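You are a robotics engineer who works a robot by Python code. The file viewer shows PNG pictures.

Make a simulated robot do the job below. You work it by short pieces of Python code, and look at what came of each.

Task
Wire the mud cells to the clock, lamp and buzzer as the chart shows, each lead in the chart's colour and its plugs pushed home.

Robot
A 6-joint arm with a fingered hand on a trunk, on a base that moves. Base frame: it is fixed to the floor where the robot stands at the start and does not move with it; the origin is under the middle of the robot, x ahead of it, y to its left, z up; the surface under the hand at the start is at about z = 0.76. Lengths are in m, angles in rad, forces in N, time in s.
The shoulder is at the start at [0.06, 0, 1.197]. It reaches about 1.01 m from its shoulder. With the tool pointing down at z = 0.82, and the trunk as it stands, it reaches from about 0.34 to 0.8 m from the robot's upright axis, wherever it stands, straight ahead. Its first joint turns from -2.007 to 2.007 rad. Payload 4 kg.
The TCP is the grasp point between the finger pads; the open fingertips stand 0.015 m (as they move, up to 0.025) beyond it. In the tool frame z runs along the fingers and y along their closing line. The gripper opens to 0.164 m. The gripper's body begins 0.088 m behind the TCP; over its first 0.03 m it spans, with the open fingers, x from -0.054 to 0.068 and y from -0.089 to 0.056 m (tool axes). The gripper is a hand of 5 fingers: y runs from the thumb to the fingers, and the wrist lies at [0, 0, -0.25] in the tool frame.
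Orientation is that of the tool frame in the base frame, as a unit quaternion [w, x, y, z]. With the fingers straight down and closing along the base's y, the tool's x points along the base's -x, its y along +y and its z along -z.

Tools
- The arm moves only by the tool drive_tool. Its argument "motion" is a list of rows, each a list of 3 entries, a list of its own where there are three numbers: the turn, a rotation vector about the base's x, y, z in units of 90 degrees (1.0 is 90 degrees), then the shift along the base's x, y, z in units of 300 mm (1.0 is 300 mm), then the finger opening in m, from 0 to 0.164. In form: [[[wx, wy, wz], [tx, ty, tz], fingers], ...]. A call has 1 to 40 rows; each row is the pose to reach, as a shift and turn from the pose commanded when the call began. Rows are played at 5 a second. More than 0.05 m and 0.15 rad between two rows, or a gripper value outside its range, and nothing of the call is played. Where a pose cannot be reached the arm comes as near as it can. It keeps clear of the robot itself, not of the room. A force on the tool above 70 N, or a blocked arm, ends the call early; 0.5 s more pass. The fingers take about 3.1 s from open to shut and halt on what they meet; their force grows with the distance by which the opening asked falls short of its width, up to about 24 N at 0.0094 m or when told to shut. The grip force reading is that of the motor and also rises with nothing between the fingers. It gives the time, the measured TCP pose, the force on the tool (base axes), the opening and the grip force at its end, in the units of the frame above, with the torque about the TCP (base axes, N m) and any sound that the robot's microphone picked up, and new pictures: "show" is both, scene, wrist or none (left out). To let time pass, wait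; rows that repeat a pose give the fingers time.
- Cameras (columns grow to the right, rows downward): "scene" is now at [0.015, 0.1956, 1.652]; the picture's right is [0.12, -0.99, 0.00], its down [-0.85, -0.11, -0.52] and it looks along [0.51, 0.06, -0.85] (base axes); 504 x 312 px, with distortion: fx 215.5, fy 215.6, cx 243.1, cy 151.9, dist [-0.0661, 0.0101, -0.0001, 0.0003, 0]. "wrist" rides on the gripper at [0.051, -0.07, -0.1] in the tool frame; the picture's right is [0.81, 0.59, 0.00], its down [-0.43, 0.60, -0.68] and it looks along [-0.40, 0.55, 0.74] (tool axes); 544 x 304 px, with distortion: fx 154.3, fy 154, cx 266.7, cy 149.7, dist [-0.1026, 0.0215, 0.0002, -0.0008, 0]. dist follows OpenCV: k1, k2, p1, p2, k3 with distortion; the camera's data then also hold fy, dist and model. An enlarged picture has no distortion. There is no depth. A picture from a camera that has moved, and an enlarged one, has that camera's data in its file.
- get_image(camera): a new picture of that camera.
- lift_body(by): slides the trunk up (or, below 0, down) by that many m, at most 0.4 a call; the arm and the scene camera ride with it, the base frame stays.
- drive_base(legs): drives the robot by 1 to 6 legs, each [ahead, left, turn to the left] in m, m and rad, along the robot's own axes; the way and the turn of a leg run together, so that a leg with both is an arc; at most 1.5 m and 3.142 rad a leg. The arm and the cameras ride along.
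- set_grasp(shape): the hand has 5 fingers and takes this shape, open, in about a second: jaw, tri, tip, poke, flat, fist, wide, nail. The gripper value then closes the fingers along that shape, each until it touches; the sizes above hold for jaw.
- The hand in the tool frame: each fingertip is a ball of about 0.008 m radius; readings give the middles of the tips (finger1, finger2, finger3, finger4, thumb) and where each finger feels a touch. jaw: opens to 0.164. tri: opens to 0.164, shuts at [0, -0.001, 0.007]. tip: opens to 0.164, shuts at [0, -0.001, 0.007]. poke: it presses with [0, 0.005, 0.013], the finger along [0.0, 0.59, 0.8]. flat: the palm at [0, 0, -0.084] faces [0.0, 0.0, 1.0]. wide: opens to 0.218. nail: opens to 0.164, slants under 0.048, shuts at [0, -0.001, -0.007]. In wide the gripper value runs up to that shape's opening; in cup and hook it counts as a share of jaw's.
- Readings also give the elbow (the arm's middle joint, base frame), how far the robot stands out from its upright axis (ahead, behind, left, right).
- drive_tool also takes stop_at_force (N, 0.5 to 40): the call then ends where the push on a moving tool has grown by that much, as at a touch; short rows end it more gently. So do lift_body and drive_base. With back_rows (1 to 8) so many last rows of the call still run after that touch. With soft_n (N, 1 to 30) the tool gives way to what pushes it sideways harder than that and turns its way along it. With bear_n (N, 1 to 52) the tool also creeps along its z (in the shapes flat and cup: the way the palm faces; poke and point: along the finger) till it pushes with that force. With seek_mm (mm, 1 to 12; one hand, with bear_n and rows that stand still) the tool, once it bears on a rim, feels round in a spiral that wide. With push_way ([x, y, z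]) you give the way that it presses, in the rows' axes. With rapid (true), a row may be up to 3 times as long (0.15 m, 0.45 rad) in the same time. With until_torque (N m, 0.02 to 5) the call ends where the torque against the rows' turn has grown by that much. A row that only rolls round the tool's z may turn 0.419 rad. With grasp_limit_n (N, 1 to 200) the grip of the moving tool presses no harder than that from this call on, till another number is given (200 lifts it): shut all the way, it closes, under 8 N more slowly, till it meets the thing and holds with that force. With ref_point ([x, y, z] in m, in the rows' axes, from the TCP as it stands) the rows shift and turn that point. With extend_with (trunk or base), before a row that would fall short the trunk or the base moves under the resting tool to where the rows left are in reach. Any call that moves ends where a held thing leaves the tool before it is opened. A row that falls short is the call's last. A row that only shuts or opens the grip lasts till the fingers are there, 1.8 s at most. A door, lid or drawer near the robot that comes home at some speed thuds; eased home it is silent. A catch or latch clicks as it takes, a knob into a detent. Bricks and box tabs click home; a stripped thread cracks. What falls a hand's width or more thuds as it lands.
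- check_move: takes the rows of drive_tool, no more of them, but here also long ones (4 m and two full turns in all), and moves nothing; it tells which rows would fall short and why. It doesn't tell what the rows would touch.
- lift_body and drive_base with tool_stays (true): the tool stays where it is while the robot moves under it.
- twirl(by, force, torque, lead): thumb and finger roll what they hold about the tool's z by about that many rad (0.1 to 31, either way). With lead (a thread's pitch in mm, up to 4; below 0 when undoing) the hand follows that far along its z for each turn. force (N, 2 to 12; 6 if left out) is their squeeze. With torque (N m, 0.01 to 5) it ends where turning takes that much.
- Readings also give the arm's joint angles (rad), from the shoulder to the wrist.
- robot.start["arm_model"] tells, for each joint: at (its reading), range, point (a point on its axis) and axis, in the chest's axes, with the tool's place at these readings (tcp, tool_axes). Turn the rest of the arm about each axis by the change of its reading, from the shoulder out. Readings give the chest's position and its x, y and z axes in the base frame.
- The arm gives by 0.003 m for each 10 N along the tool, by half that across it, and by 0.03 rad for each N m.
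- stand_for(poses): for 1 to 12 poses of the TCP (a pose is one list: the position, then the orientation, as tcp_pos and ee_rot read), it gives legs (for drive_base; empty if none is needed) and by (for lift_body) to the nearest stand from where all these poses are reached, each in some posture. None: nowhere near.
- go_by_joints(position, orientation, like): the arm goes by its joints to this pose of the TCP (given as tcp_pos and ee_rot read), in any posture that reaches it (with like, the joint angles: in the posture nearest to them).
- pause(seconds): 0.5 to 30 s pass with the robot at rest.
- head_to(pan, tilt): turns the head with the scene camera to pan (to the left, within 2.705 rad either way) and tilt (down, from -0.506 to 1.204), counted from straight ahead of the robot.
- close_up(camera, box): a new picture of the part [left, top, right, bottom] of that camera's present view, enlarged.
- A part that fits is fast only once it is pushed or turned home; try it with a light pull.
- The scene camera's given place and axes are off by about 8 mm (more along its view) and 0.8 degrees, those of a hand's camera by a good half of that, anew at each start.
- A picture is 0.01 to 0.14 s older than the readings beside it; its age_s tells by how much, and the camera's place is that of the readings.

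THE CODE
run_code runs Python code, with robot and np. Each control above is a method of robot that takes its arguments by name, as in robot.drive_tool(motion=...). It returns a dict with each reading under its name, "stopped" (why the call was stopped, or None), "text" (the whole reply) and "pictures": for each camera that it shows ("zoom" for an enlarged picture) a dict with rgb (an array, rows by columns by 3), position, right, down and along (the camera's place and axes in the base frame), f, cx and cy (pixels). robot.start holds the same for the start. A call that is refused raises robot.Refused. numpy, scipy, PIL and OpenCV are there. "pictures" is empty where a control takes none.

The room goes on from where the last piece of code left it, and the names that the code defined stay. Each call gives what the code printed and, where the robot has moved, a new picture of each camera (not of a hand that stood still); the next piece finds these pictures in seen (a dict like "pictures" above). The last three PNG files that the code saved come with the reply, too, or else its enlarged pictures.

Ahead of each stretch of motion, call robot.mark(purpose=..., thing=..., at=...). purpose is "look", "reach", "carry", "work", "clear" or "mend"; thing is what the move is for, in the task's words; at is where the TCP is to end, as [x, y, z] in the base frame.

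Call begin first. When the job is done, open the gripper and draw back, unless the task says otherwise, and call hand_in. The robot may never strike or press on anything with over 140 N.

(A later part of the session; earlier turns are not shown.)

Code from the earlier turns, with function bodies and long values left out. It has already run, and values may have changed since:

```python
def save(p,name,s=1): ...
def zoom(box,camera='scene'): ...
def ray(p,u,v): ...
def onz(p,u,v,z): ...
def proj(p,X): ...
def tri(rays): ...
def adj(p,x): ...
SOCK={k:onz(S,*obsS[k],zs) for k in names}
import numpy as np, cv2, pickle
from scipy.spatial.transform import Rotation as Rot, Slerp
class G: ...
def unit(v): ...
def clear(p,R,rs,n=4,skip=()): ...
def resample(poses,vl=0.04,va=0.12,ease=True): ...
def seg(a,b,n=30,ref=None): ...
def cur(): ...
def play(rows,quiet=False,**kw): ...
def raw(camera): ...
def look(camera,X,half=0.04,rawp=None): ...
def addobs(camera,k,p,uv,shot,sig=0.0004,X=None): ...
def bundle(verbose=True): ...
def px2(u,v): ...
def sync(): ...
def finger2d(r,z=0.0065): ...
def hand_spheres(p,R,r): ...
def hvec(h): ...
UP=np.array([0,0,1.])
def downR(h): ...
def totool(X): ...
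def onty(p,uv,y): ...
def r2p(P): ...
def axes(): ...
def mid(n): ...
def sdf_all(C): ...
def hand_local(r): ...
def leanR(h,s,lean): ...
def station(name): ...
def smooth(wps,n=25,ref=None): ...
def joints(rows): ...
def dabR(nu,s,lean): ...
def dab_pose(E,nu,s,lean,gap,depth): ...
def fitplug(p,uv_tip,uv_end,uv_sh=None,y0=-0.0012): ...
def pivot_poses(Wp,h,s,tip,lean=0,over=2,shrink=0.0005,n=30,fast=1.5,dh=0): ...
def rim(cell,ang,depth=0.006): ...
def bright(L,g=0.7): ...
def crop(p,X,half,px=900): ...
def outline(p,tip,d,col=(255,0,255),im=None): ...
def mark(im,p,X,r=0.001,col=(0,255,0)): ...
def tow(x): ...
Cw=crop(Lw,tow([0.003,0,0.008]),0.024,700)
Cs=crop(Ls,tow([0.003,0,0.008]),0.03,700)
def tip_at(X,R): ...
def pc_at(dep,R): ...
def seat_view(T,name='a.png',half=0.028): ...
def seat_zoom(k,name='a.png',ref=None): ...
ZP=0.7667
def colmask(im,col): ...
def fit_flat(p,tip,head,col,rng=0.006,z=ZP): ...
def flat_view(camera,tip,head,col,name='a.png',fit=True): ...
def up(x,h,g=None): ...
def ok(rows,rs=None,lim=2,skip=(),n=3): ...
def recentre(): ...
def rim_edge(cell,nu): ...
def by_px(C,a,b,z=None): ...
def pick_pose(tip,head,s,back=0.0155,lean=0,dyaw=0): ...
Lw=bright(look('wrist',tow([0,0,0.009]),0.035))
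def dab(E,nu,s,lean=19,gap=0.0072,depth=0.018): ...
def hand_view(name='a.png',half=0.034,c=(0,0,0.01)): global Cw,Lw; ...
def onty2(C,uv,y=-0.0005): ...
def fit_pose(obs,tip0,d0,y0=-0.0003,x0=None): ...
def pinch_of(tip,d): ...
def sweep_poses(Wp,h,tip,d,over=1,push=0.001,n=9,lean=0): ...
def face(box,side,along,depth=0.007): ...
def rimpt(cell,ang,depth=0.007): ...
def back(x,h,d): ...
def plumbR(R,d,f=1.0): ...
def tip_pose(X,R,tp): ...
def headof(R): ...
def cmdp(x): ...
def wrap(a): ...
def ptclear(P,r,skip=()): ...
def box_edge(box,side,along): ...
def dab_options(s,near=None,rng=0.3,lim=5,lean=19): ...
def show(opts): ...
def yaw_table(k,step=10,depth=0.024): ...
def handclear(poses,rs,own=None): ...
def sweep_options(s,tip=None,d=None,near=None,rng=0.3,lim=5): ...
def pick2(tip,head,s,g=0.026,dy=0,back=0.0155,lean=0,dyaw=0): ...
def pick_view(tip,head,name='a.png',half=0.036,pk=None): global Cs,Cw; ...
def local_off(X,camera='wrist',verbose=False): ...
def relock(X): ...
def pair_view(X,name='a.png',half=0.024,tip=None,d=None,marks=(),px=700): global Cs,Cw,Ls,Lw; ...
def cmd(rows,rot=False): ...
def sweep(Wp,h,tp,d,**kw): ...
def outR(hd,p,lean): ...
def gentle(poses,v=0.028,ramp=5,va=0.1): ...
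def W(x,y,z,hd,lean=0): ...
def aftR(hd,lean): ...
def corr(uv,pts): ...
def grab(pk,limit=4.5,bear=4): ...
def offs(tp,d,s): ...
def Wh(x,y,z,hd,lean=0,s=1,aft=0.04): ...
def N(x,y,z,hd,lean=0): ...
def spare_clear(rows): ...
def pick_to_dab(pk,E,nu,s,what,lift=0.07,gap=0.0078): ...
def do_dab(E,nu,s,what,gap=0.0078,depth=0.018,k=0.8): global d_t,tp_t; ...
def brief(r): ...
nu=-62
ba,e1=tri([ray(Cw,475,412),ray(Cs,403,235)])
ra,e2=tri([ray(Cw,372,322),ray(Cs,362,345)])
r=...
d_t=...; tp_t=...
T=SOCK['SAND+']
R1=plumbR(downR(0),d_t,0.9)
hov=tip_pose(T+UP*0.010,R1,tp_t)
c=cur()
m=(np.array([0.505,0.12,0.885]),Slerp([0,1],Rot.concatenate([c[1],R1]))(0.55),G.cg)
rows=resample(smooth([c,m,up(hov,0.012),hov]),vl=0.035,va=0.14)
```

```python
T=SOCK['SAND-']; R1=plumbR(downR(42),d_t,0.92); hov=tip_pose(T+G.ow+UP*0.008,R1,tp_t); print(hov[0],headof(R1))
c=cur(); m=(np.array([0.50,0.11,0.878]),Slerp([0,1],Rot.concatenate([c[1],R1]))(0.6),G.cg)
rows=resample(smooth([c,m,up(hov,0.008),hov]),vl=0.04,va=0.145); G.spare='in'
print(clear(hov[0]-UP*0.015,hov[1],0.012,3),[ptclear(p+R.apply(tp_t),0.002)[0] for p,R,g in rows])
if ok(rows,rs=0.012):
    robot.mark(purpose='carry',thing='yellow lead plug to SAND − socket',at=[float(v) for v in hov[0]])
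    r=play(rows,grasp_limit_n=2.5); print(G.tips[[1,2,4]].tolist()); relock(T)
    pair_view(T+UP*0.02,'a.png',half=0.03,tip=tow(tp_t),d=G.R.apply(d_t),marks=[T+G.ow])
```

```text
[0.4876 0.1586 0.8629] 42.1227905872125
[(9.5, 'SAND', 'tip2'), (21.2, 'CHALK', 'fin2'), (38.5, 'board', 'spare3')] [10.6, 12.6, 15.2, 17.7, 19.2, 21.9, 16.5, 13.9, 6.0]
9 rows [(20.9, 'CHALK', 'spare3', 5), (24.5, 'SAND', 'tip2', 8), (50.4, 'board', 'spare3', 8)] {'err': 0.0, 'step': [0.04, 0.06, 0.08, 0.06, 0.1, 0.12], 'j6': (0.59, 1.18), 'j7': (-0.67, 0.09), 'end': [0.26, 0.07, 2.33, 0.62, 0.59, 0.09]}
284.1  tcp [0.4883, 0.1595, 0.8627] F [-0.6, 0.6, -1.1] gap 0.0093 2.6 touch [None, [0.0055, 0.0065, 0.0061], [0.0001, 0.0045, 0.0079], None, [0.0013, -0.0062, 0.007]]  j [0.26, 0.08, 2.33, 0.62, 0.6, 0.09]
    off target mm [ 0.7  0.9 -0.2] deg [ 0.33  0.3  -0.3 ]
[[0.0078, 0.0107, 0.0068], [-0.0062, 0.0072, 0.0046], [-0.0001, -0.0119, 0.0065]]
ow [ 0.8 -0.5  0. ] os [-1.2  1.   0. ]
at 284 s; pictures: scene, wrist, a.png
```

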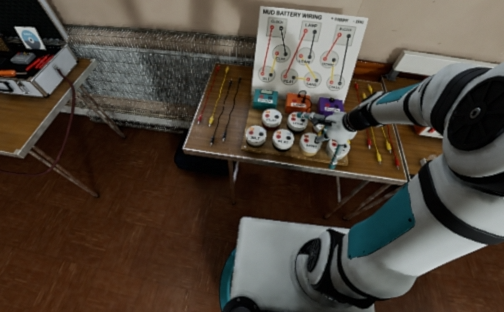

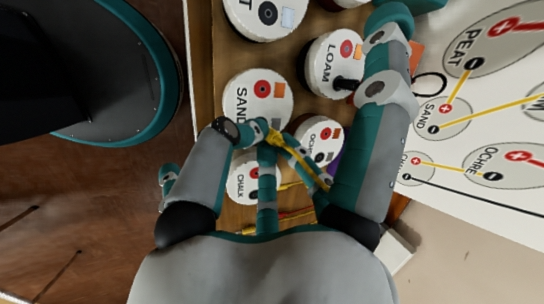

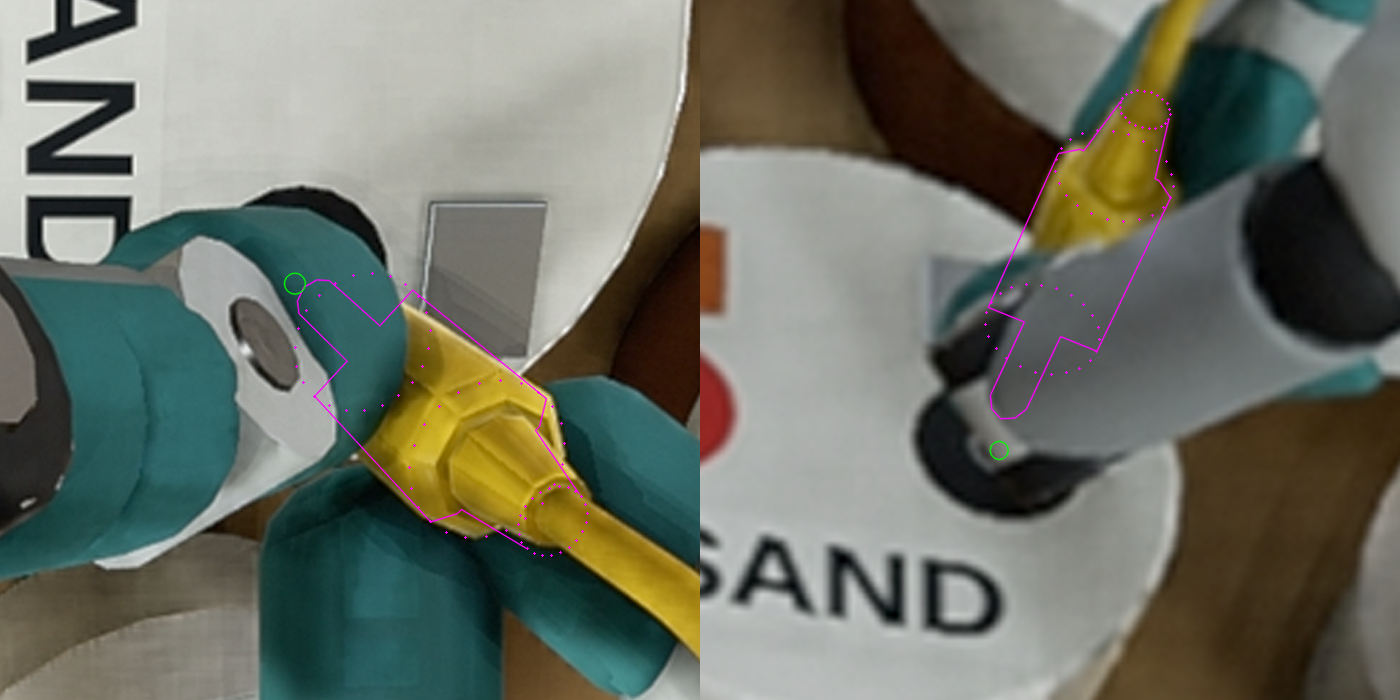

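```python
R2=plumbR(downR(-12),d_t,0.95); tg=cmd([tip_pose(T+G.ow+UP*0.006,R2,tp_t)])[0]
rows=resample(seg(cur(),tg,ref=tp_t),vl=0.02,va=0.14); G.spare='in'
print(clear(tg[0]-UP*0.02,tg[1],0.012,3))
if ok(rows,rs=0.012):
    r=play(rows); print(G.tips[[1,2,4]].tolist()); relock(T)
    pair_view(T+UP*0.018,'a.png',half=0.026,tip=tow(tp_t),d=G.R.apply(d_t),marks=[T+G.ow])
```

```text
[(2.6, 'SAND', 'tip2'), (26.9, 'CHALK', 'tip1'), (28.4, 'plug LOAM-', 'spare0')]
9 rows [(22.6, 'SAND', 'tip2', 8), (29.6, 'plug LOAM-', 'spare0', 5), (34.2, 'CHALK', 'tip2', 0)] {'err': 0.0, 'step': [0.04, 0.02, 0.03, 0.22, 0.06, 0.36], 'j6': (0.3, 0.56), 'j7': (0.14, 2.03), 'end': [0.01, -0.01, 2.45, -0.29, 0.32, 2.03]}
286.3  tcp [0.486, 0.162, 0.8613] F [0.2, -0.9, -0.3] gap 0.0093 2.5 touch [None, [0.0049, 0.0061, 0.0066], [-0.0001, 0.0046, 0.0076], None, [0.0017, -0.006, 0.0076]]  j [0.02, -0.02, 2.44, -0.28, 0.31, 2.01]
    off target mm [ 1.1 -0.7  0.2] deg [ 0.01 -0.07  0.27]
[[0.0078, 0.0107, 0.0068], [-0.0062, 0.0072, 0.0046], [-0.0001, -0.0119, 0.0065]]
ow [-0.6  1.   0. ] os [-1.  1.  0.]
at 286 s; pictures: scene, wrist, a.png
```

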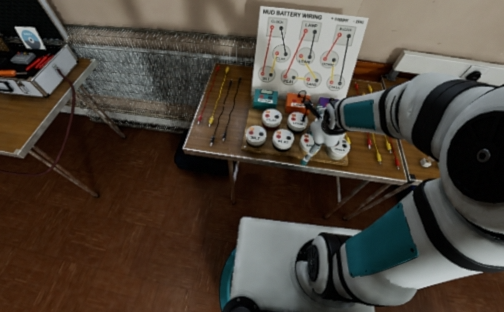

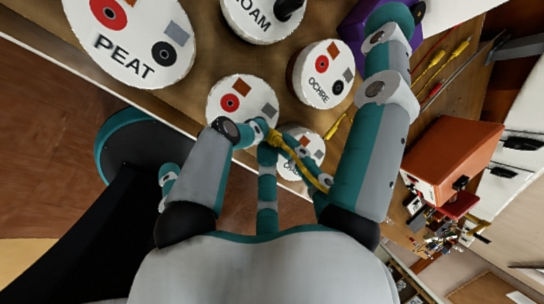

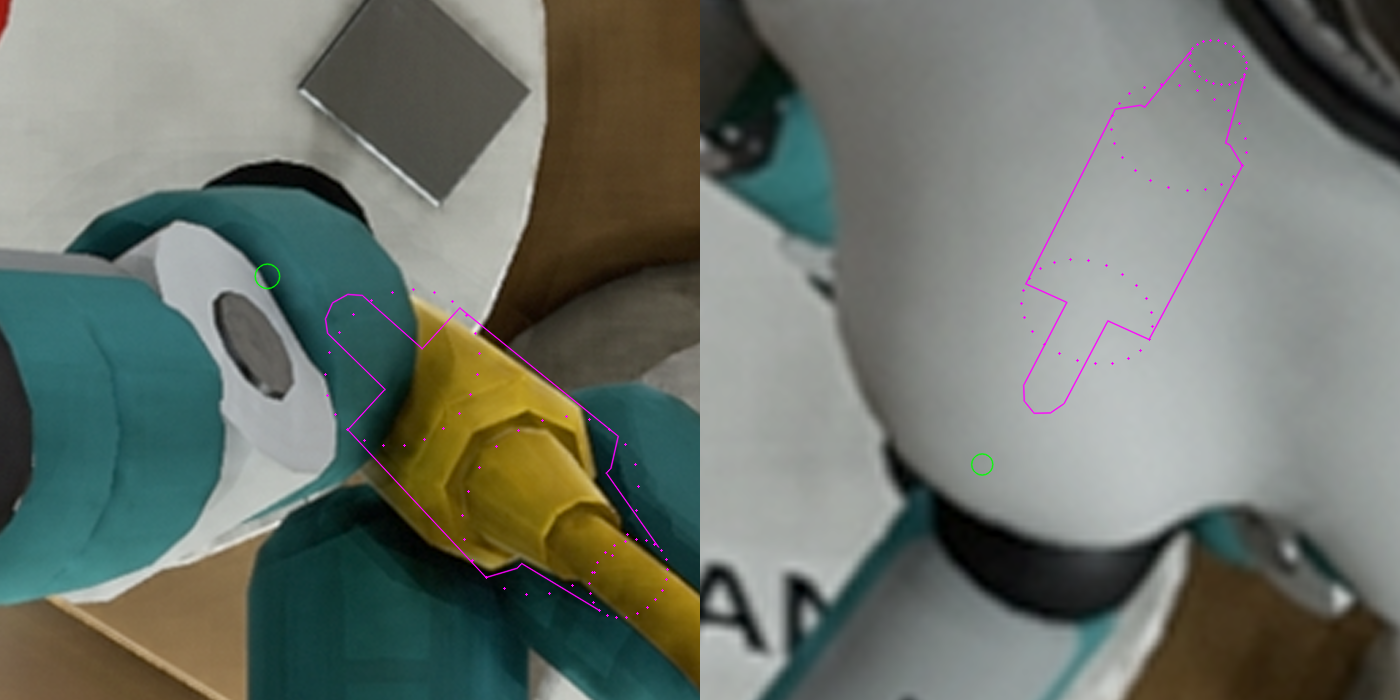

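```python
src='''
def sight(p,R,X,cam=None,rs=0.012):
    """least room (mm) between the hand and the scene camera's line of sight to X"""
    cam=G.scam if cam is None else cam; C,Rr,L=hand_spheres(p,R,rs); u=unit(cam-X); t=np.clip((C-X)@u,0,1)
    d=np.linalg.norm(C-X-t[:,None]*u,axis=1)-Rr; i=d.argmin(); return round(float(d[i])*1000),L[i]
'''
open('lib22.py','w').write(src); exec(src); G.scam=np.array(raw('scene')['position']); G.spare='in'
for f in (0.95,0.5):
    print(f,[(hd,sight(*tip_pose(T+UP*0.005,plumbR(downR(hd),d_t,f),tp_t)[:2],T+UP*0.005)) for hd in range(-40,80,10)])
pair_view(tow([0.0,0,0.012]),'a.png',half=0.03,tip=tow(tp_t),d=G.R.apply(d_t)); print(totool(Lw['position']))
```

```text
0.95 [(-40, (-9, 'palm')), (-30, (-14, 'palm')), (-20, (-14, 'palm')), (-10, (-10, 'palm')), (0, (-3, 'palm')), (10, (2, 'palm')), (20, (1, 'tip4')), (30, (-2, 'fin4')), (40, (-4, 'fin4')), (50, (-3, 'fin4')), (60, (1, 'tip4')), (70, (3, 'tip4'))]
0.5 [(-40, (5, 'tip2')), (-30, (7, 'tip2')), (-20, (0, 'spare3')), (-10, (-8, 'spare3')), (0, (4, 'spare3')), (10, (8, 'tip4')), (20, (6, 'tip4')), (30, (4, 'tip4')), (40, (3, 'fin4')), (50, (0, 'fin4')), (60, (-1, 'fin4')), (70, (0, 'fin4'))]
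[ 0.0512 -0.0735 -0.1045]
at 286 s; pictures: a.png
```

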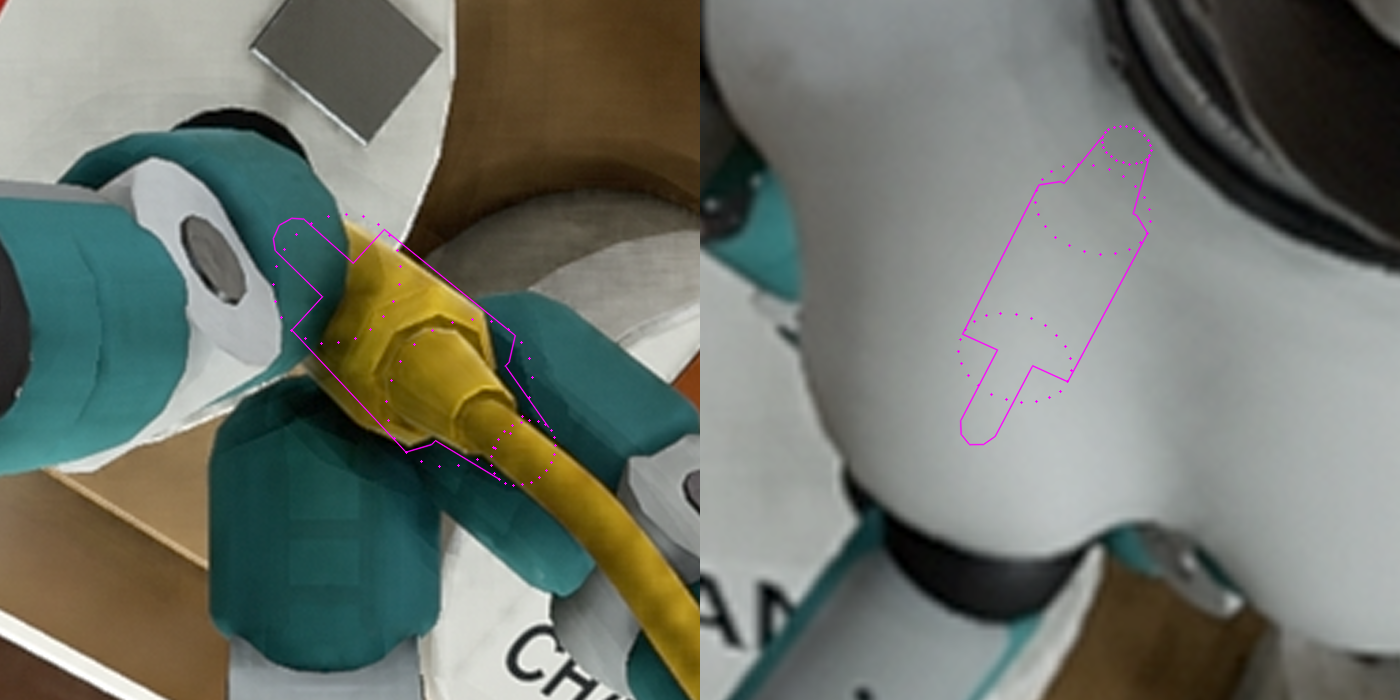

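```python
src='''
MNT=np.array([0.0512,-0.0705,-0.0997]); _a=np.radians(36); _t=np.radians(42.68)
MAX=dict(right=np.array([np.cos(_a),np.sin(_a),0]),along=np.array([-np.sin(_a)*np.sin(_t),np.cos(_a)*np.sin(_t),np.cos(_t)])); MAX['down']=np.cross(MAX['along'],MAX['right'])
G.mlog=[]
def cal(p,camera):
    if camera=='scene': return adj(p,G.xs)
    G.mlog.append(np.r_[totool(p['position']),G.R.inv().apply(p['along']),G.R.inv().apply(p['right'])])
    q=dict(p); q['position']=tow(MNT)
    for k,v in MAX.items(): q[k]=G.R.apply(v)
    return adj(q,G.xw)
'''
open('lib23.py','w').write(src); exec(src)
z=zoom([200,80,330,153],'wrist'); print(G.R.inv().apply(z['along']),G.R.inv().apply(z['right']),G.R.inv().apply(z['down']),MAX,totool(z['position']))
R2=plumbR(downR(-32),d_t,0.5); relock(T); tg=cmd([tip_pose(T+G.ow+UP*0.007,R2,tp_t)])[0]
rows=resample(seg(cur(),tg,ref=tp_t),vl=0.02,va=0.12); G.spare='in'
print(clear(tg[0]-UP*0.02,tg[1],0.012,3))
if ok(rows,rs=0.012):
    r=play(rows); print(G.tips[[1,2,4]].tolist()); relock(T)
    pair_view(T+UP*0.02,'a.png',half=0.028,tip=tow(tp_t),d=G.R.apply(d_t),marks=[T+G.ow])
```

```text
[-0.3971  0.5473  0.7367] [0.8097 0.5869 0.0005] [-0.4322  0.5968 -0.6761] {'right': array([0.809 , 0.5878, 0.    ]), 'along': array([-0.3985,  0.5484,  0.7352]), 'down': array([-0.4321,  0.5947, -0.6779])} [ 0.0497 -0.0711 -0.0988]
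ow [ 0.1 -0.5  0. ] os [-1.  1.  0.]
[(5.0, 'SAND', 'tip2'), (25.8, 'CHALK', 'tip1'), (27.5, 'OCHRE', 'spare0')]
5 rows [(22.9, 'SAND', 'tip2', 0), (38.6, 'CHALK', 'tip2', 0), (39.4, 'PEAT', 'spare3', 4)] {'err': 0.0, 'step': [0.01, 0.03, 0.05, 0.03, 0.09, 0.08], 'j6': (0.35, 0.61), 'j7': (2.07, 2.3), 'end': [-0.01, 0.09, 2.26, -0.21, 0.61, 2.3]}
287.5  tcp [0.4906, 0.1635, 0.8627] F [-0.1, 0.3, 0.0] gap 0.0093 2.4 touch [None, [0.0061, 0.005, 0.0055], [-0.0005, 0.0053, 0.0085], None, [0.0025, -0.0058, 0.0072]]  j [-0.01, 0.09, 2.27, -0.21, 0.61, 2.3]
    off target mm [0.7 0.2 0.2] deg [-0.1  -0.21 -0.01]
[[0.0078, 0.0107, 0.0068], [-0.0062, 0.0072, 0.0046], [-0.0001, -0.0119, 0.0065]]
ow [-0.  -0.4  0. ] os [-1.1  1.3  0. ]
at 288 s; pictures: scene, wrist, a.png
```

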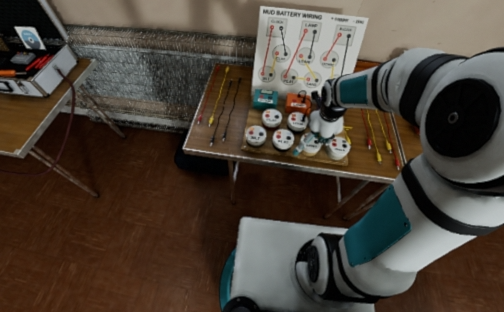

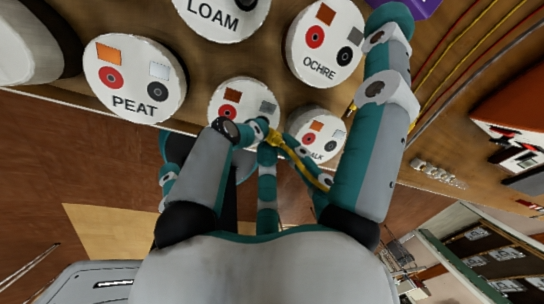

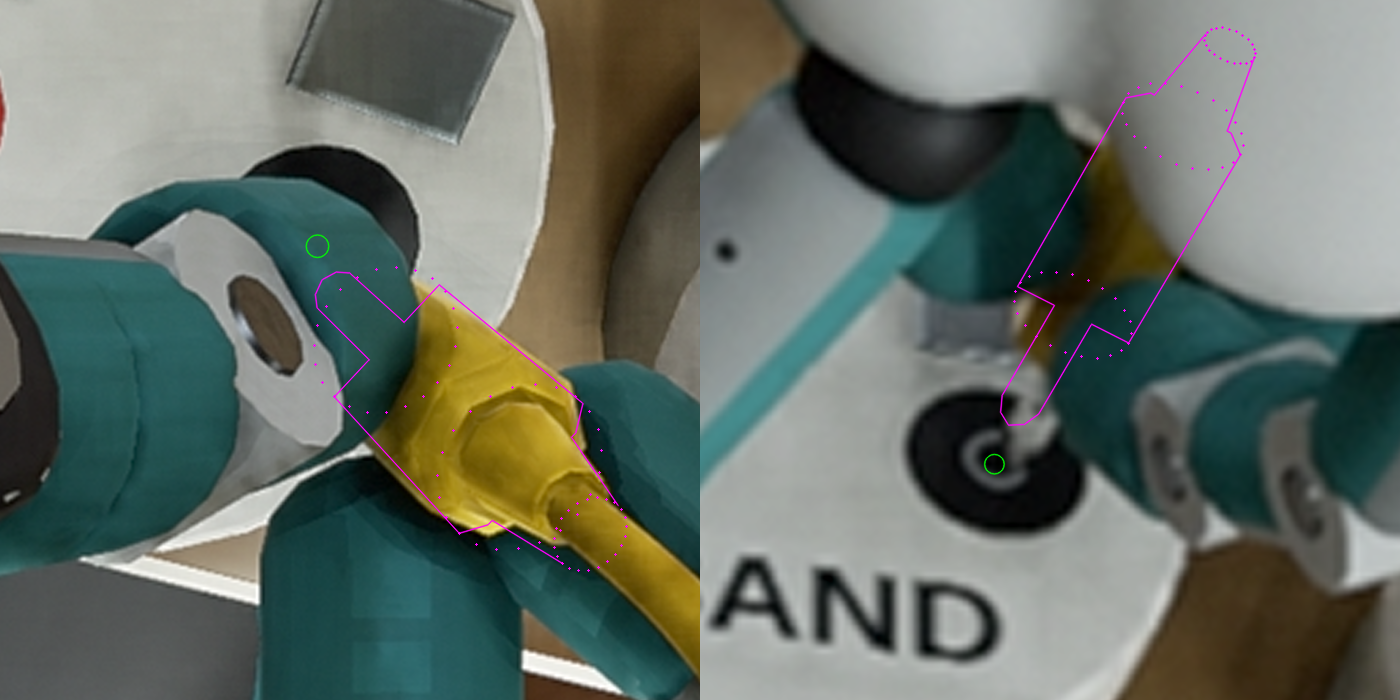

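```python
Cw1,Cs1=Cw,Cs
tp_t,d_t=fit_pose([(Cw,0.053,(578,506),0.0003),(Cw,0.043,(486,441),0.0004),(Cs,0.0,(320,467),0.0004),(Cs,0.016,(358,350),0.001)],tp_t,d_t,y0=-0.001)
print((tow(tp_t)-T-G.ow)*1000,G.R.apply(d_t))
pair_view(T+UP*0.012,'a.png',half=0.018,tip=tow(tp_t),d=G.R.apply(d_t),marks=[T+G.ow])
```

```text
tip [-0.0091  0.0005  0.0359] dir [-0.459  0.064  0.886] down 62.6 side 3.7 at pinch [ 0.0052 -0.0015  0.0083] pinch to tip 0.0312 res 3.7
[-3.513  -0.6398  4.6114] [-0.25    0.0757 -0.9653]
at 288 s; pictures: a.png
```

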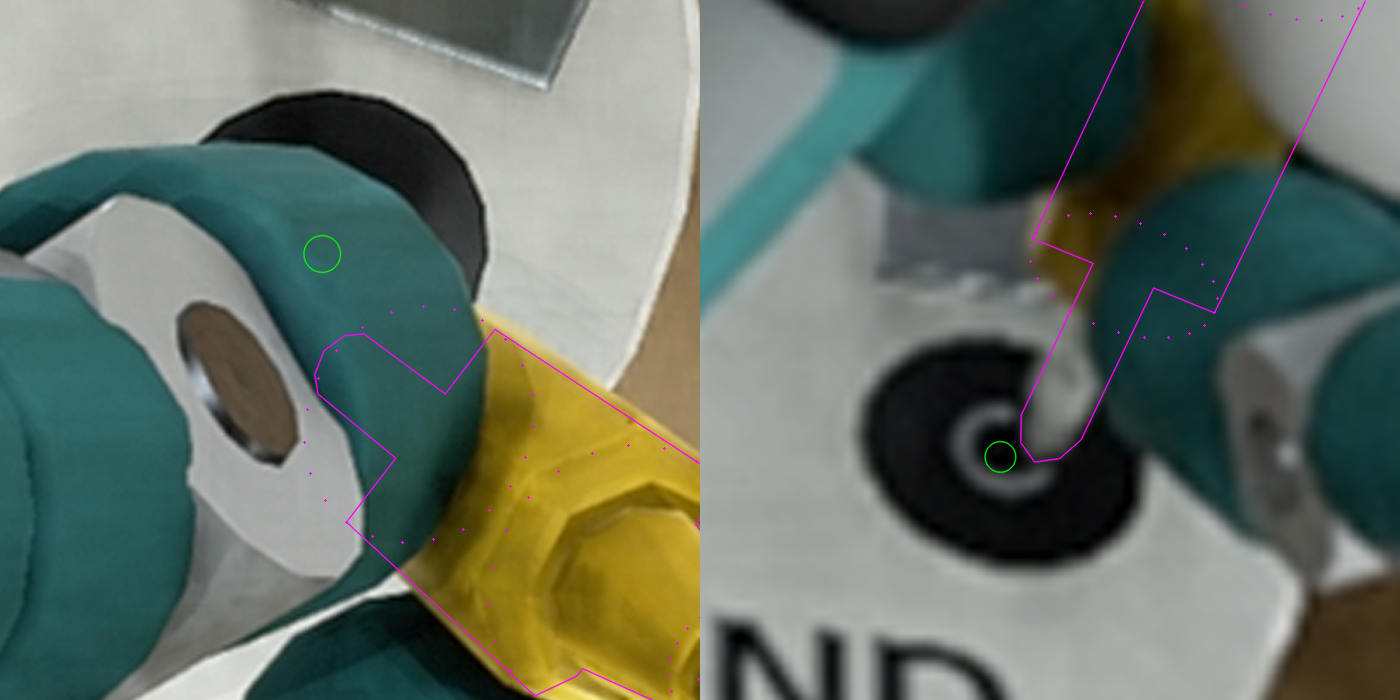

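```python
print(proj(Cw1,tow(tp_t)))
def plane(C,a,b):
    o,d1=ray(C,*a); _,d2=ray(C,*b); return o,unit(np.cross(d1,d2))
o,dr=ray(Cs,343,462)
for name,a,b in (('boot-rear',(578,506),(486,441)),('slope .8',(486,441),(386,361)),('slope .75',(486,441),(386,366))):
    o2,n=plane(Cw1,a,b); X=o+dr*((o2-o)@n)/(dr@n); ob,db=ray(Cw1,578,506); t=db@(X-ob); q=np.linalg.norm(ob+db*t-X); B=ob+db*(t-np.sqrt(0.054**2-q*q))
    d=G.R.inv().apply(unit(X-B)); tt=totool(X); print(name,((X-T-G.ow)*1000).round(1),tt,d,'at pinch',tt+d*(0.006-tt[2])/d[2],'cos',dr@n)
print(onz(Cs,307,450,0.8212)-T-G.ow)
```

```text
[318.094  305.4243]
boot-rear [-4.5 -0.7  6. ] [-0.0096  0.0011  0.0344] [-0.4768  0.0831  0.8751] at pinch [ 0.0059 -0.0016  0.006 ] cos 0.8222260705685841
slope .8 [-3.7 -1.1  4.9] [-0.009   0.001   0.0356] [-0.4611  0.0716  0.8845] at pinch [ 0.0064 -0.0014  0.006 ] cos 0.8066997909702684
slope .75 [-4.1 -0.9  5.5] [-0.0093  0.001   0.035 ] [-0.4694  0.0777  0.8796] at pinch [ 0.0062 -0.0015  0.006 ] cos 0.8151899188617133
[ 0.0005 -0.0004  0.0002]
at 288 s; pictures: none, as the robot has not moved
```

```python
D=np.array([-0.0045,-0.0005,0.0051]); c=cur(); sh=-D*[1,1,0]
robot.mark(purpose='work',thing='push yellow plug home in SAND − socket',at=[float(v) for v in c[0]+sh-UP*0.021])
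rows=[(c[0]+sh+[0.0004,0,0]-UP*(D[2]-0.002),c[1],G.cg),(c[0]+sh+[0.0004,0,0]-UP*(D[2]+0.0005),c[1],G.cg),(c[0]+sh-UP*(D[2]+0.0035),c[1],G.cg)]
r=play(rows,stop_at_force=2); print(G.tips[[1,2,4]].tolist())
pair_view(T+UP*0.014,'a.png',half=0.024,tip=tow(tp_t),d=G.R.apply(d_t),marks=[T+G.ow])
```

```text
288.6  tcp [0.4951, 0.1644, 0.8524] F [-0.7, 0.6, 0.1] gap 0.0094 2.9 touch [None, None, None, None, [0.0037, -0.0048, 0.0076]]  j [-0.01, 0.12, 2.26, -0.22, 0.59, 2.31]
    off target mm [ 0.7  0.6 -1.5] deg [-0.11 -0.19  0.13]
[[0.0078, 0.0107, 0.0068], [-0.0049, 0.0069, 0.0048], [-0.0001, -0.0112, 0.0061]]
at 289 s; pictures: scene, wrist, a.png
```

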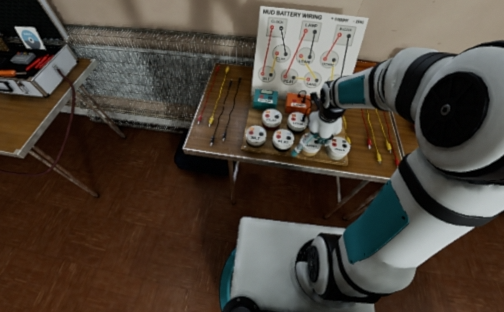

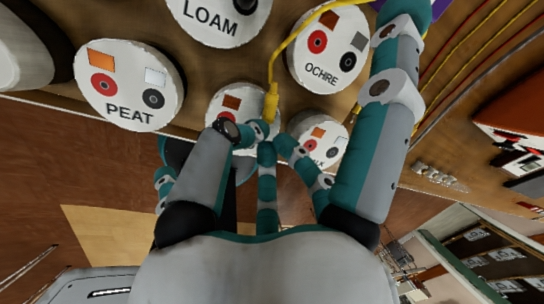

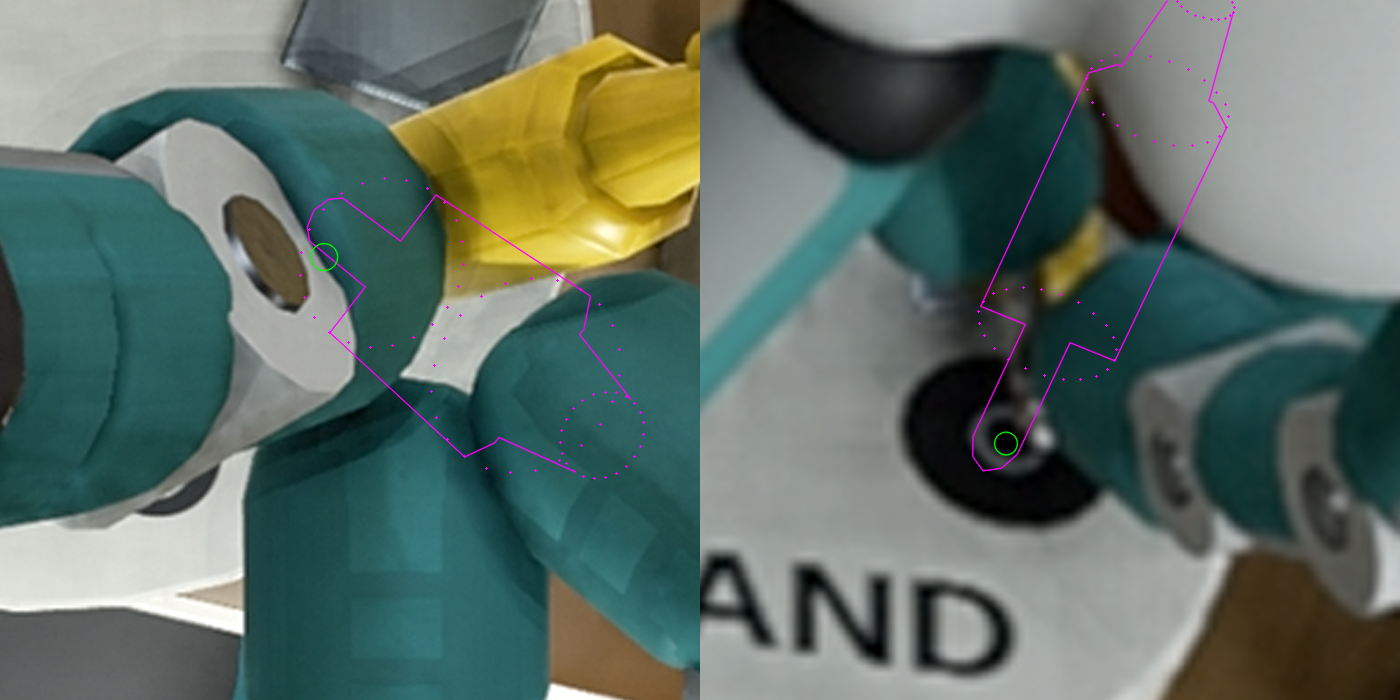

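```python
c=cur(); tg=(c[0]+np.array([-0.005,0,0.06]),downR(-20),0.026)
robot.mark(purpose='mend',thing='yellow plug popped out onto SAND lid: pinch it again',at=[float(v) for v in tg[0]])
r=play(resample(smooth([c,(c[0]+[-0.004,0,0.02],c[1],0.012),tg]),vl=0.025)); relock(T)
pair_view(T+[0.02,-0.005,0.005],'a.png',half=0.055)
L=look('wrist',np.array([0.56,0.06,0.80]),0.13); save(bright(L,0.8),'b.png',2)
```

```text
290.6  tcp [0.4892, 0.1644, 0.9138] F [0.5, 0.0, -0.1] gap 0.0269 0.1 touch None  j [0.07, 0.1, 2.08, 0.01, 0.96, 1.85]
    off target mm [-0.2  0.6 -0.1] deg [ 0.32 -0.17 -0.04]
ow [-1.8  1.2  0. ] os [-1.2  1.2  0. ]
at 291 s; pictures: scene, wrist, a.png, b.png
```

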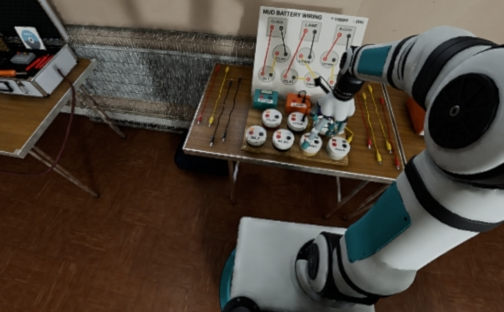

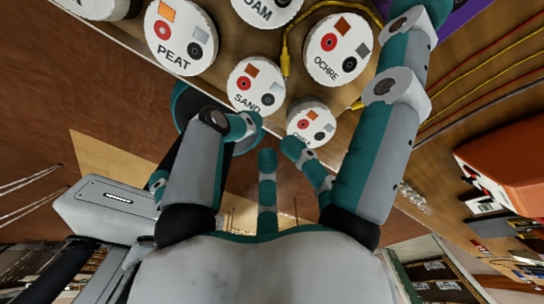

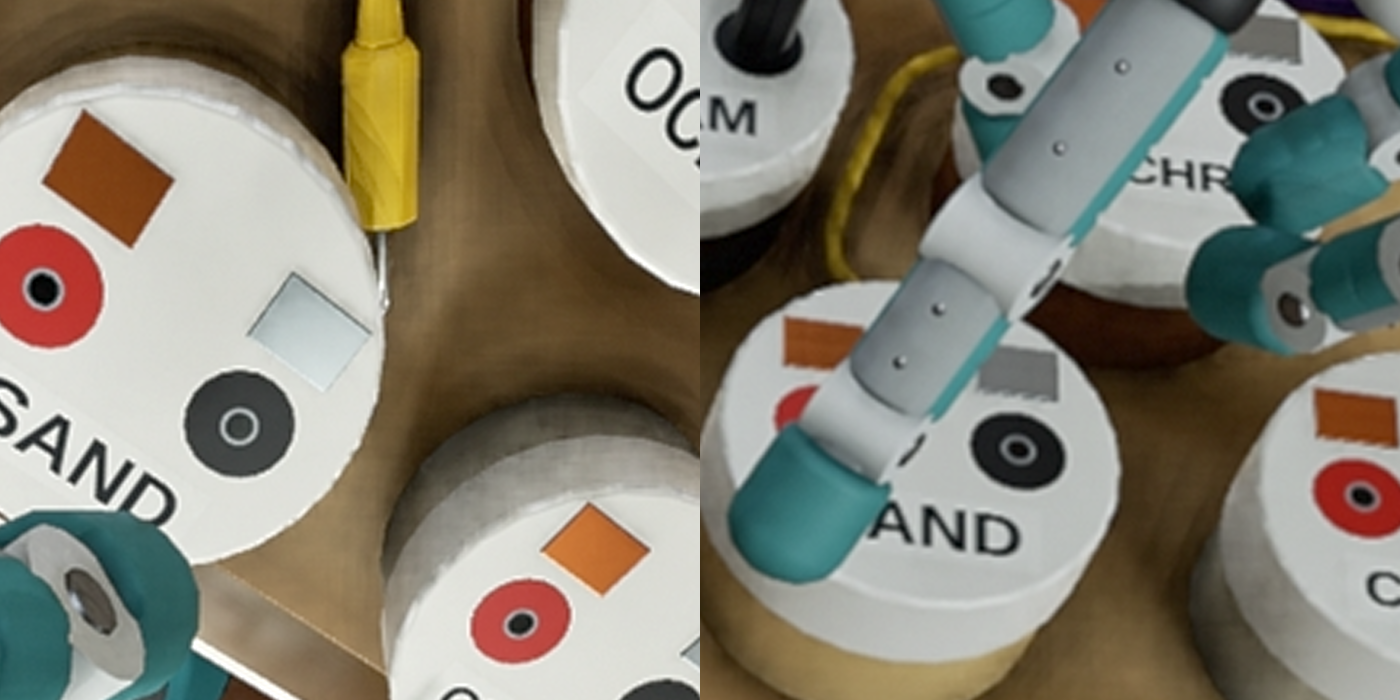

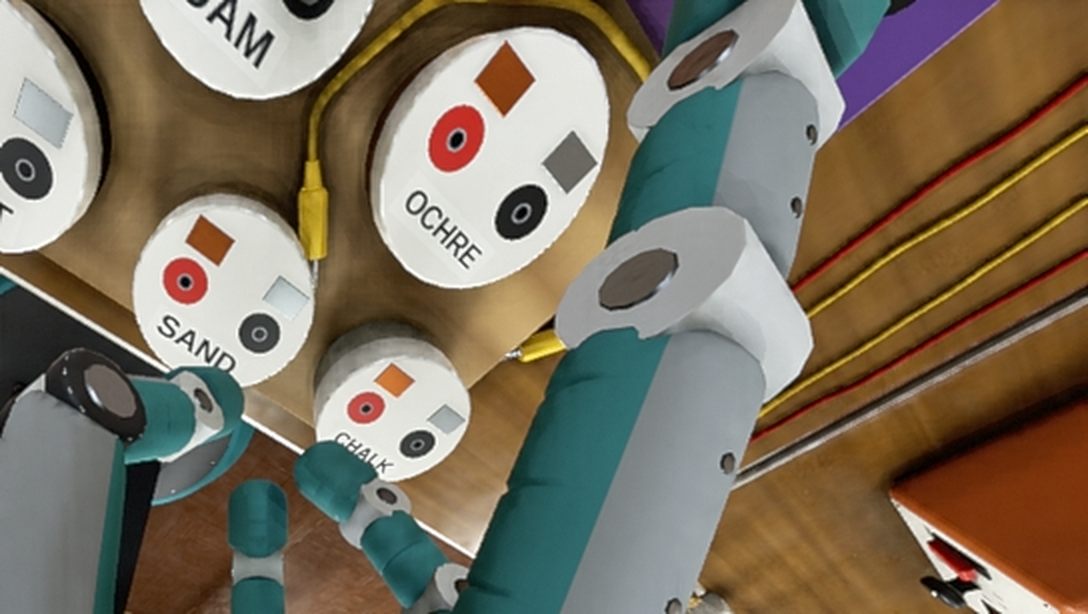

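```python
import time
import inspect
S=look('scene',np.array([0.56,0.12,0.79]),0.16); save(bright(S,0.8)['rgb'],'a.png')
w=raw('wrist'); save(cv2.resize(w['rgb'],None,fx=2.5,fy=2.5,interpolation=cv2.INTER_CUBIC),'b.png')
sc=raw('scene'); save(cv2.resize(sc['rgb'],None,fx=2.5,fy=2.5,interpolation=cv2.INTER_CUBIC),'c.png')
print(S['rgb'].shape, G.scam, G.cp)
```

```text
(313, 504, 3) [0.0137 0.3852 1.4722] [0.0013 0.1893 1.0171]
at 291 s; pictures: a.png, b.png, c.png
```

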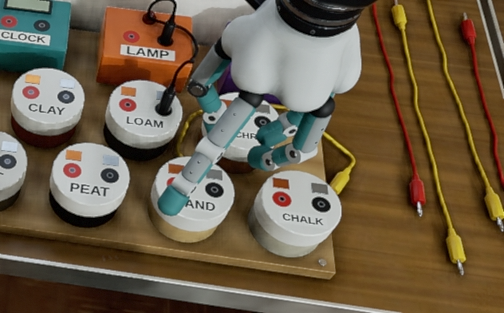

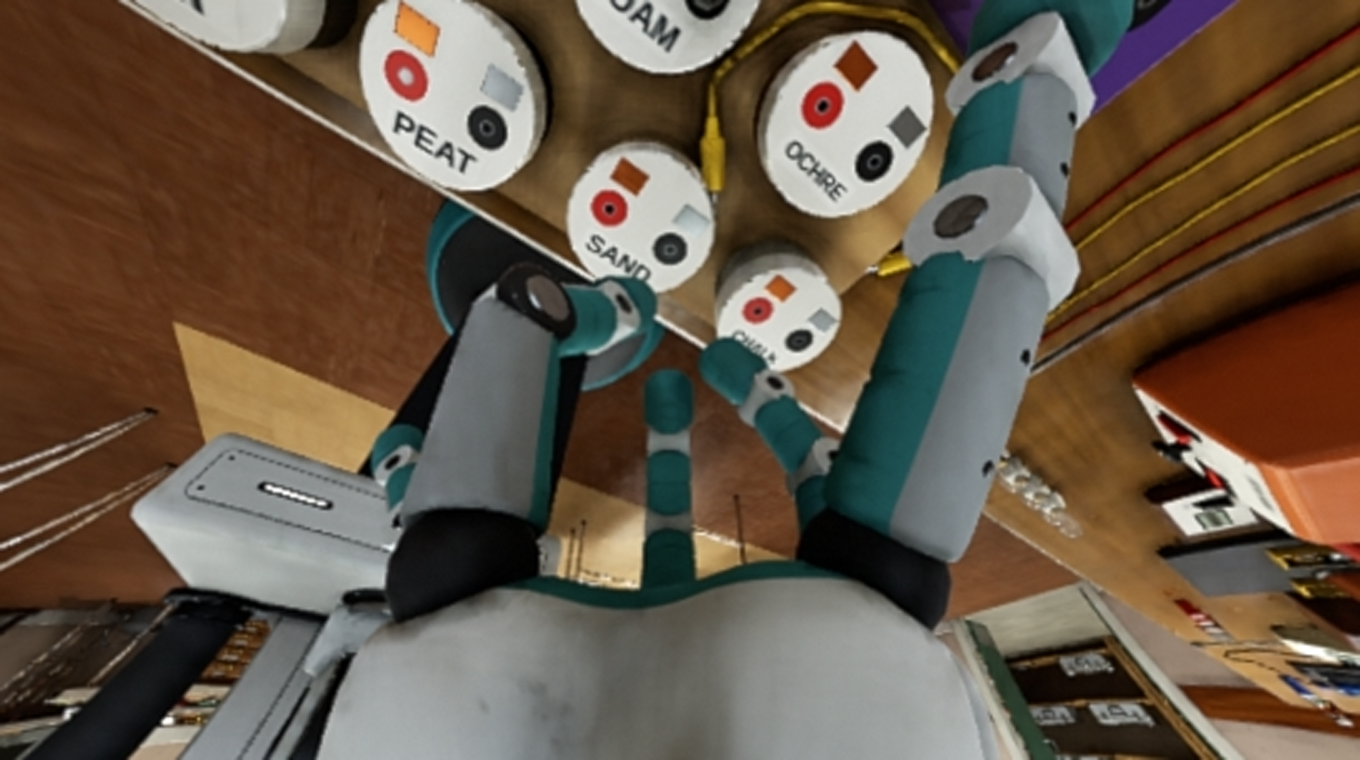

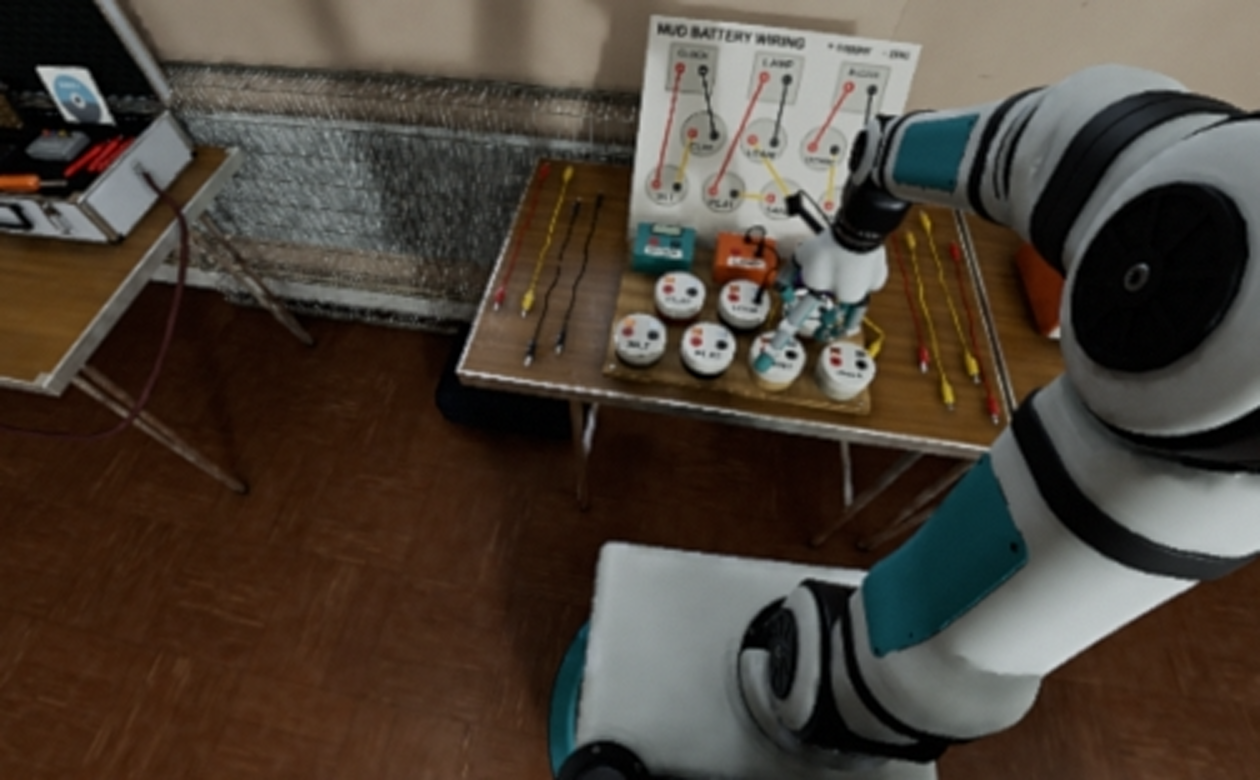

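```python
X=np.array([0.555,0.01,ZP]); pair_view(X,'a.png',half=0.05)
print(G.ow,G.os)
ex,ey=axes(); c=(SOCK['LOAM+']+SOCK['LOAM-'])/2+ex*0.003
for a in (-0.153,0,0.153): print(c+ex*a-ey*0.207)
```

```text
[-0.0018  0.0012  0.    ] [-0.0012  0.0012  0.    ]
[0.4335 0.0304 0.821 ]
[0.5864 0.0245 0.821 ]
[0.7392 0.0186 0.821 ]
at 291 s; pictures: a.png
```

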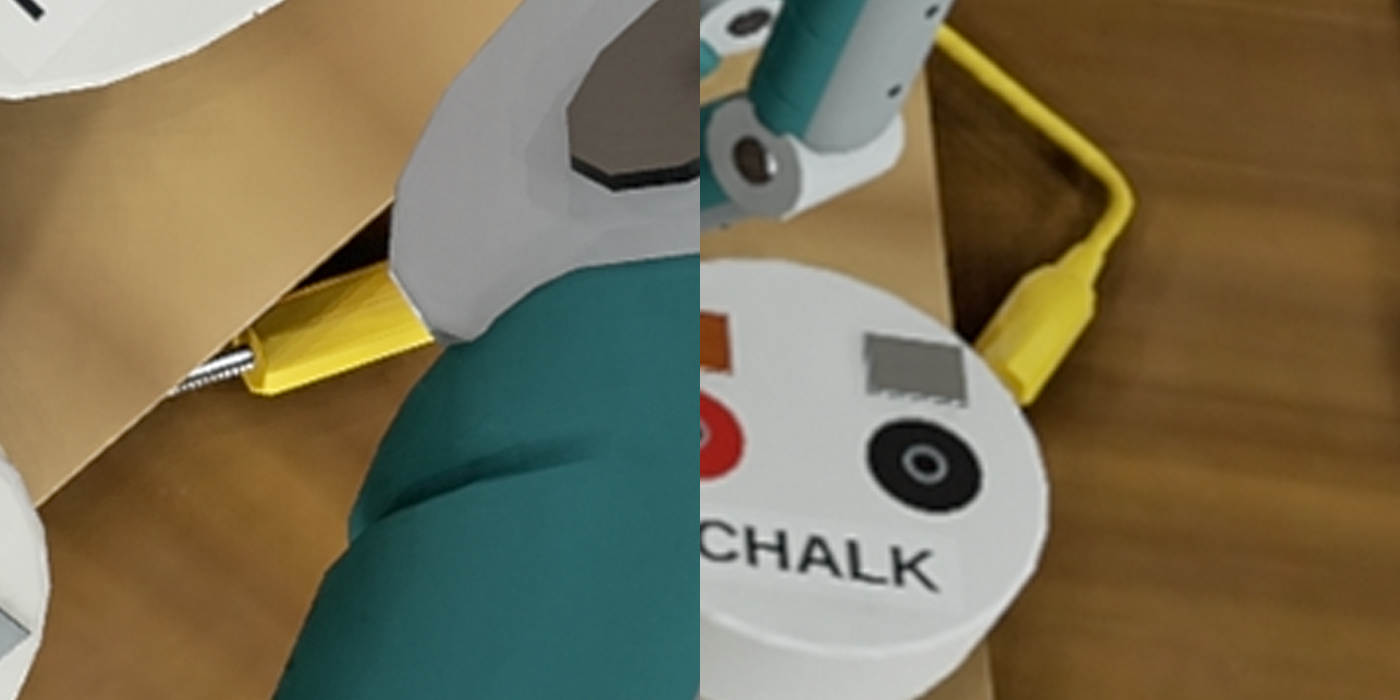

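```python
def P(C,u,v,z=ZP): return onz(C,u,v,z)
bf=P(Cw,250,360); pin=P(Cw,175,385); b2=P(Cw,412,297)
print('wrist: body front',bf,'pin',pin,'b2',b2)
sb=P(Cs,1097-700,250); sf=P(Cs,1002-700,383); sk=P(Cs,1125-700,200); print('scene boot end',sb,'front',sf,'kink',sk)
print('board edge wrist',[P(Cw,*q,G.zt+0.013) for q in ((40,505),(390,200))])
print('board edge scene',[P(Cs,q[0]-700,q[1],G.zt+0.013) for q in ((928,60),(950,325),(995,690))])
dd=unit(bf-sb); hd=np.degrees(np.arctan2(dd[1],dd[0])); print(hd,np.linalg.norm(bf-sb))
tipQ=bf+dd*0.016
for s in (1,-1):
  for dy in (-8,0,8):
    for bk in (0.0155,0.018):
        G.spare='in'; pk=pick2(tipQ,hd,s,g=0.024,back=bk,dyaw=dy); a=clear(pk[0],pk[1],0.020,4,skip=('table',)); G.spare='both'; b=clear(pk[0],pk[1],0.020,3,skip=('table',))
        print(s,dy,bk,b)
```

```text
wrist: body front [0.5461 0.0205 0.7667] pin [0.5377 0.0261 0.7667] b2 [0.5646 0.0099 0.7667]
scene boot end [ 0.5787 -0.0015  0.7667] front [0.5466 0.0195 0.7667] kink [ 0.5909 -0.0082  0.7667]
board edge wrist [array([0.5151, 0.0315, 0.7735]), array([0.5708, 0.03  , 0.7735])]
board edge scene [array([0.6134, 0.0269, 0.7735]), array([0.553 , 0.0305, 0.7735]), array([0.4768, 0.0326, 0.7735])]
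145.95211956696824 0.03931278522003136
1 -8 0.0155 [(-15.6, 'CHALK', 'spare0'), (-12.6, 'board', 'tip1'), (22.8, 'OCHRE', 'fin1')]
1 -8 0.018 [(-15.1, 'CHALK', 'spare0'), (-11.7, 'board', 'spare0'), (23.5, 'OCHRE', 'fin1')]
1 0 0.0155 [(-12.7, 'board', 'tip1'), (-3.3, 'CHALK', 'spare0'), (24.8, 'OCHRE', 'fin1')]
1 0 0.018 [(-11.7, 'board', 'spare0'), (-2.5, 'CHALK', 'spare0'), (25.3, 'OCHRE', 'fin1')]
1 8 0.0155 [(-12.4, 'board', 'tip1'), (7.3, 'CHALK', 'spare0'), (28.2, 'OCHRE', 'fin1')]
1 8 0.018 [(-11.1, 'board', 'tip1'), (8.6, 'CHALK', 'spare0'), (28.5, 'OCHRE', 'fin1')]
-1 -8 0.0155 [(-23.2, 'CHALK', 'spare3'), (-11.7, 'board', 'spare3'), (23.8, 'SAND', 'spare3')]
-1 -8 0.018 [(-22.3, 'CHALK', 'spare3'), (-11.7, 'board', 'spare3'), (25.4, 'SAND', 'spare3')]
-1 0 0.0155 [(-36.4, 'CHALK', 'spare3'), (-11.7, 'board', 'spare3'), (28.9, 'OCHRE', 'fin4')]
-1 0 0.018 [(-35.1, 'CHALK', 'spare3'), (-11.7, 'board', 'spare3'), (30.2, 'OCHRE', 'fin4')]
-1 8 0.0155 [(-44.8, 'CHALK', 'spare3'), (-11.7, 'board', 'spare3'), (26.1, 'OCHRE', 'fin4')]
-1 8 0.018 [(-42.8, 'CHALK', 'spare3'), (-11.7, 'board', 'spare3'), (27.3, 'OCHRE', 'fin4')]
at 291 s; pictures: none, as the robot has not moved
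```

```python
print(G.tips)
G.spare='both'
hdq=168; gq=0.022
cq=np.array([0.5785,0.003,G.zt+0.0085]); Rq_=downR(hdq); pkq=(cq-Rq_.apply([0,0,0.0063]),Rq_,gq)
a=cur()
wps=[a,(np.array([0.52,0.085,0.935]),downR(70),0.026),(np.array([0.575,0.0,0.885]),downR(160),gq),up(pkq,0.05),up(pkq,0.022)]
path=resample(smooth(wps),vl=0.04,va=0.14)
if ok(path):
    robot.mark(purpose='mend',thing='yellow lead: reach to its plug at the board edge',at=[float(v) for v in path[-1][0]])
    r=play(path); relock(cq); pick_view(tipQ,hd,pk=pkq,half=0.045)
```

```text
[[ 0.1127 -0.0372 -0.0113]
 [ 0.0119  0.0166  0.0065]
 [-0.0121  0.0161  0.0065]
 [-0.112  -0.0362 -0.0115]
 [ 0.0002 -0.0209  0.0057]]
27 rows [(10.4, 'board', 'tip1', 26), (21.8, 'table', 'tip1', 26), (28.8, 'BUZZER', 'fin2', 26)] {'err': 0.0, 'step': [0.01, 0.05, 0.02, 0.01, 0.06, 0.15], 'j6': (0.83, 1.02), 'j7': (-1.71, 1.8), 'end': [0.35, 0.58, 1.73, 0.0, 0.83, -1.71]}
296.5  tcp [0.5805, 0.0032, 0.7968] F [-0.2, 0.1, 0.4] gap 0.0224 0.0 touch None  j [0.35, 0.58, 1.73, -0.0, 0.83, -1.7]
    off target mm [ 2.   0.2 -0.5] deg [ 0.02  0.23 -0.17]
ow [ 0.7 -0.8  0. ] os [-1.1  1.2  0. ]
at 297 s; pictures: scene, wrist, a.png
```

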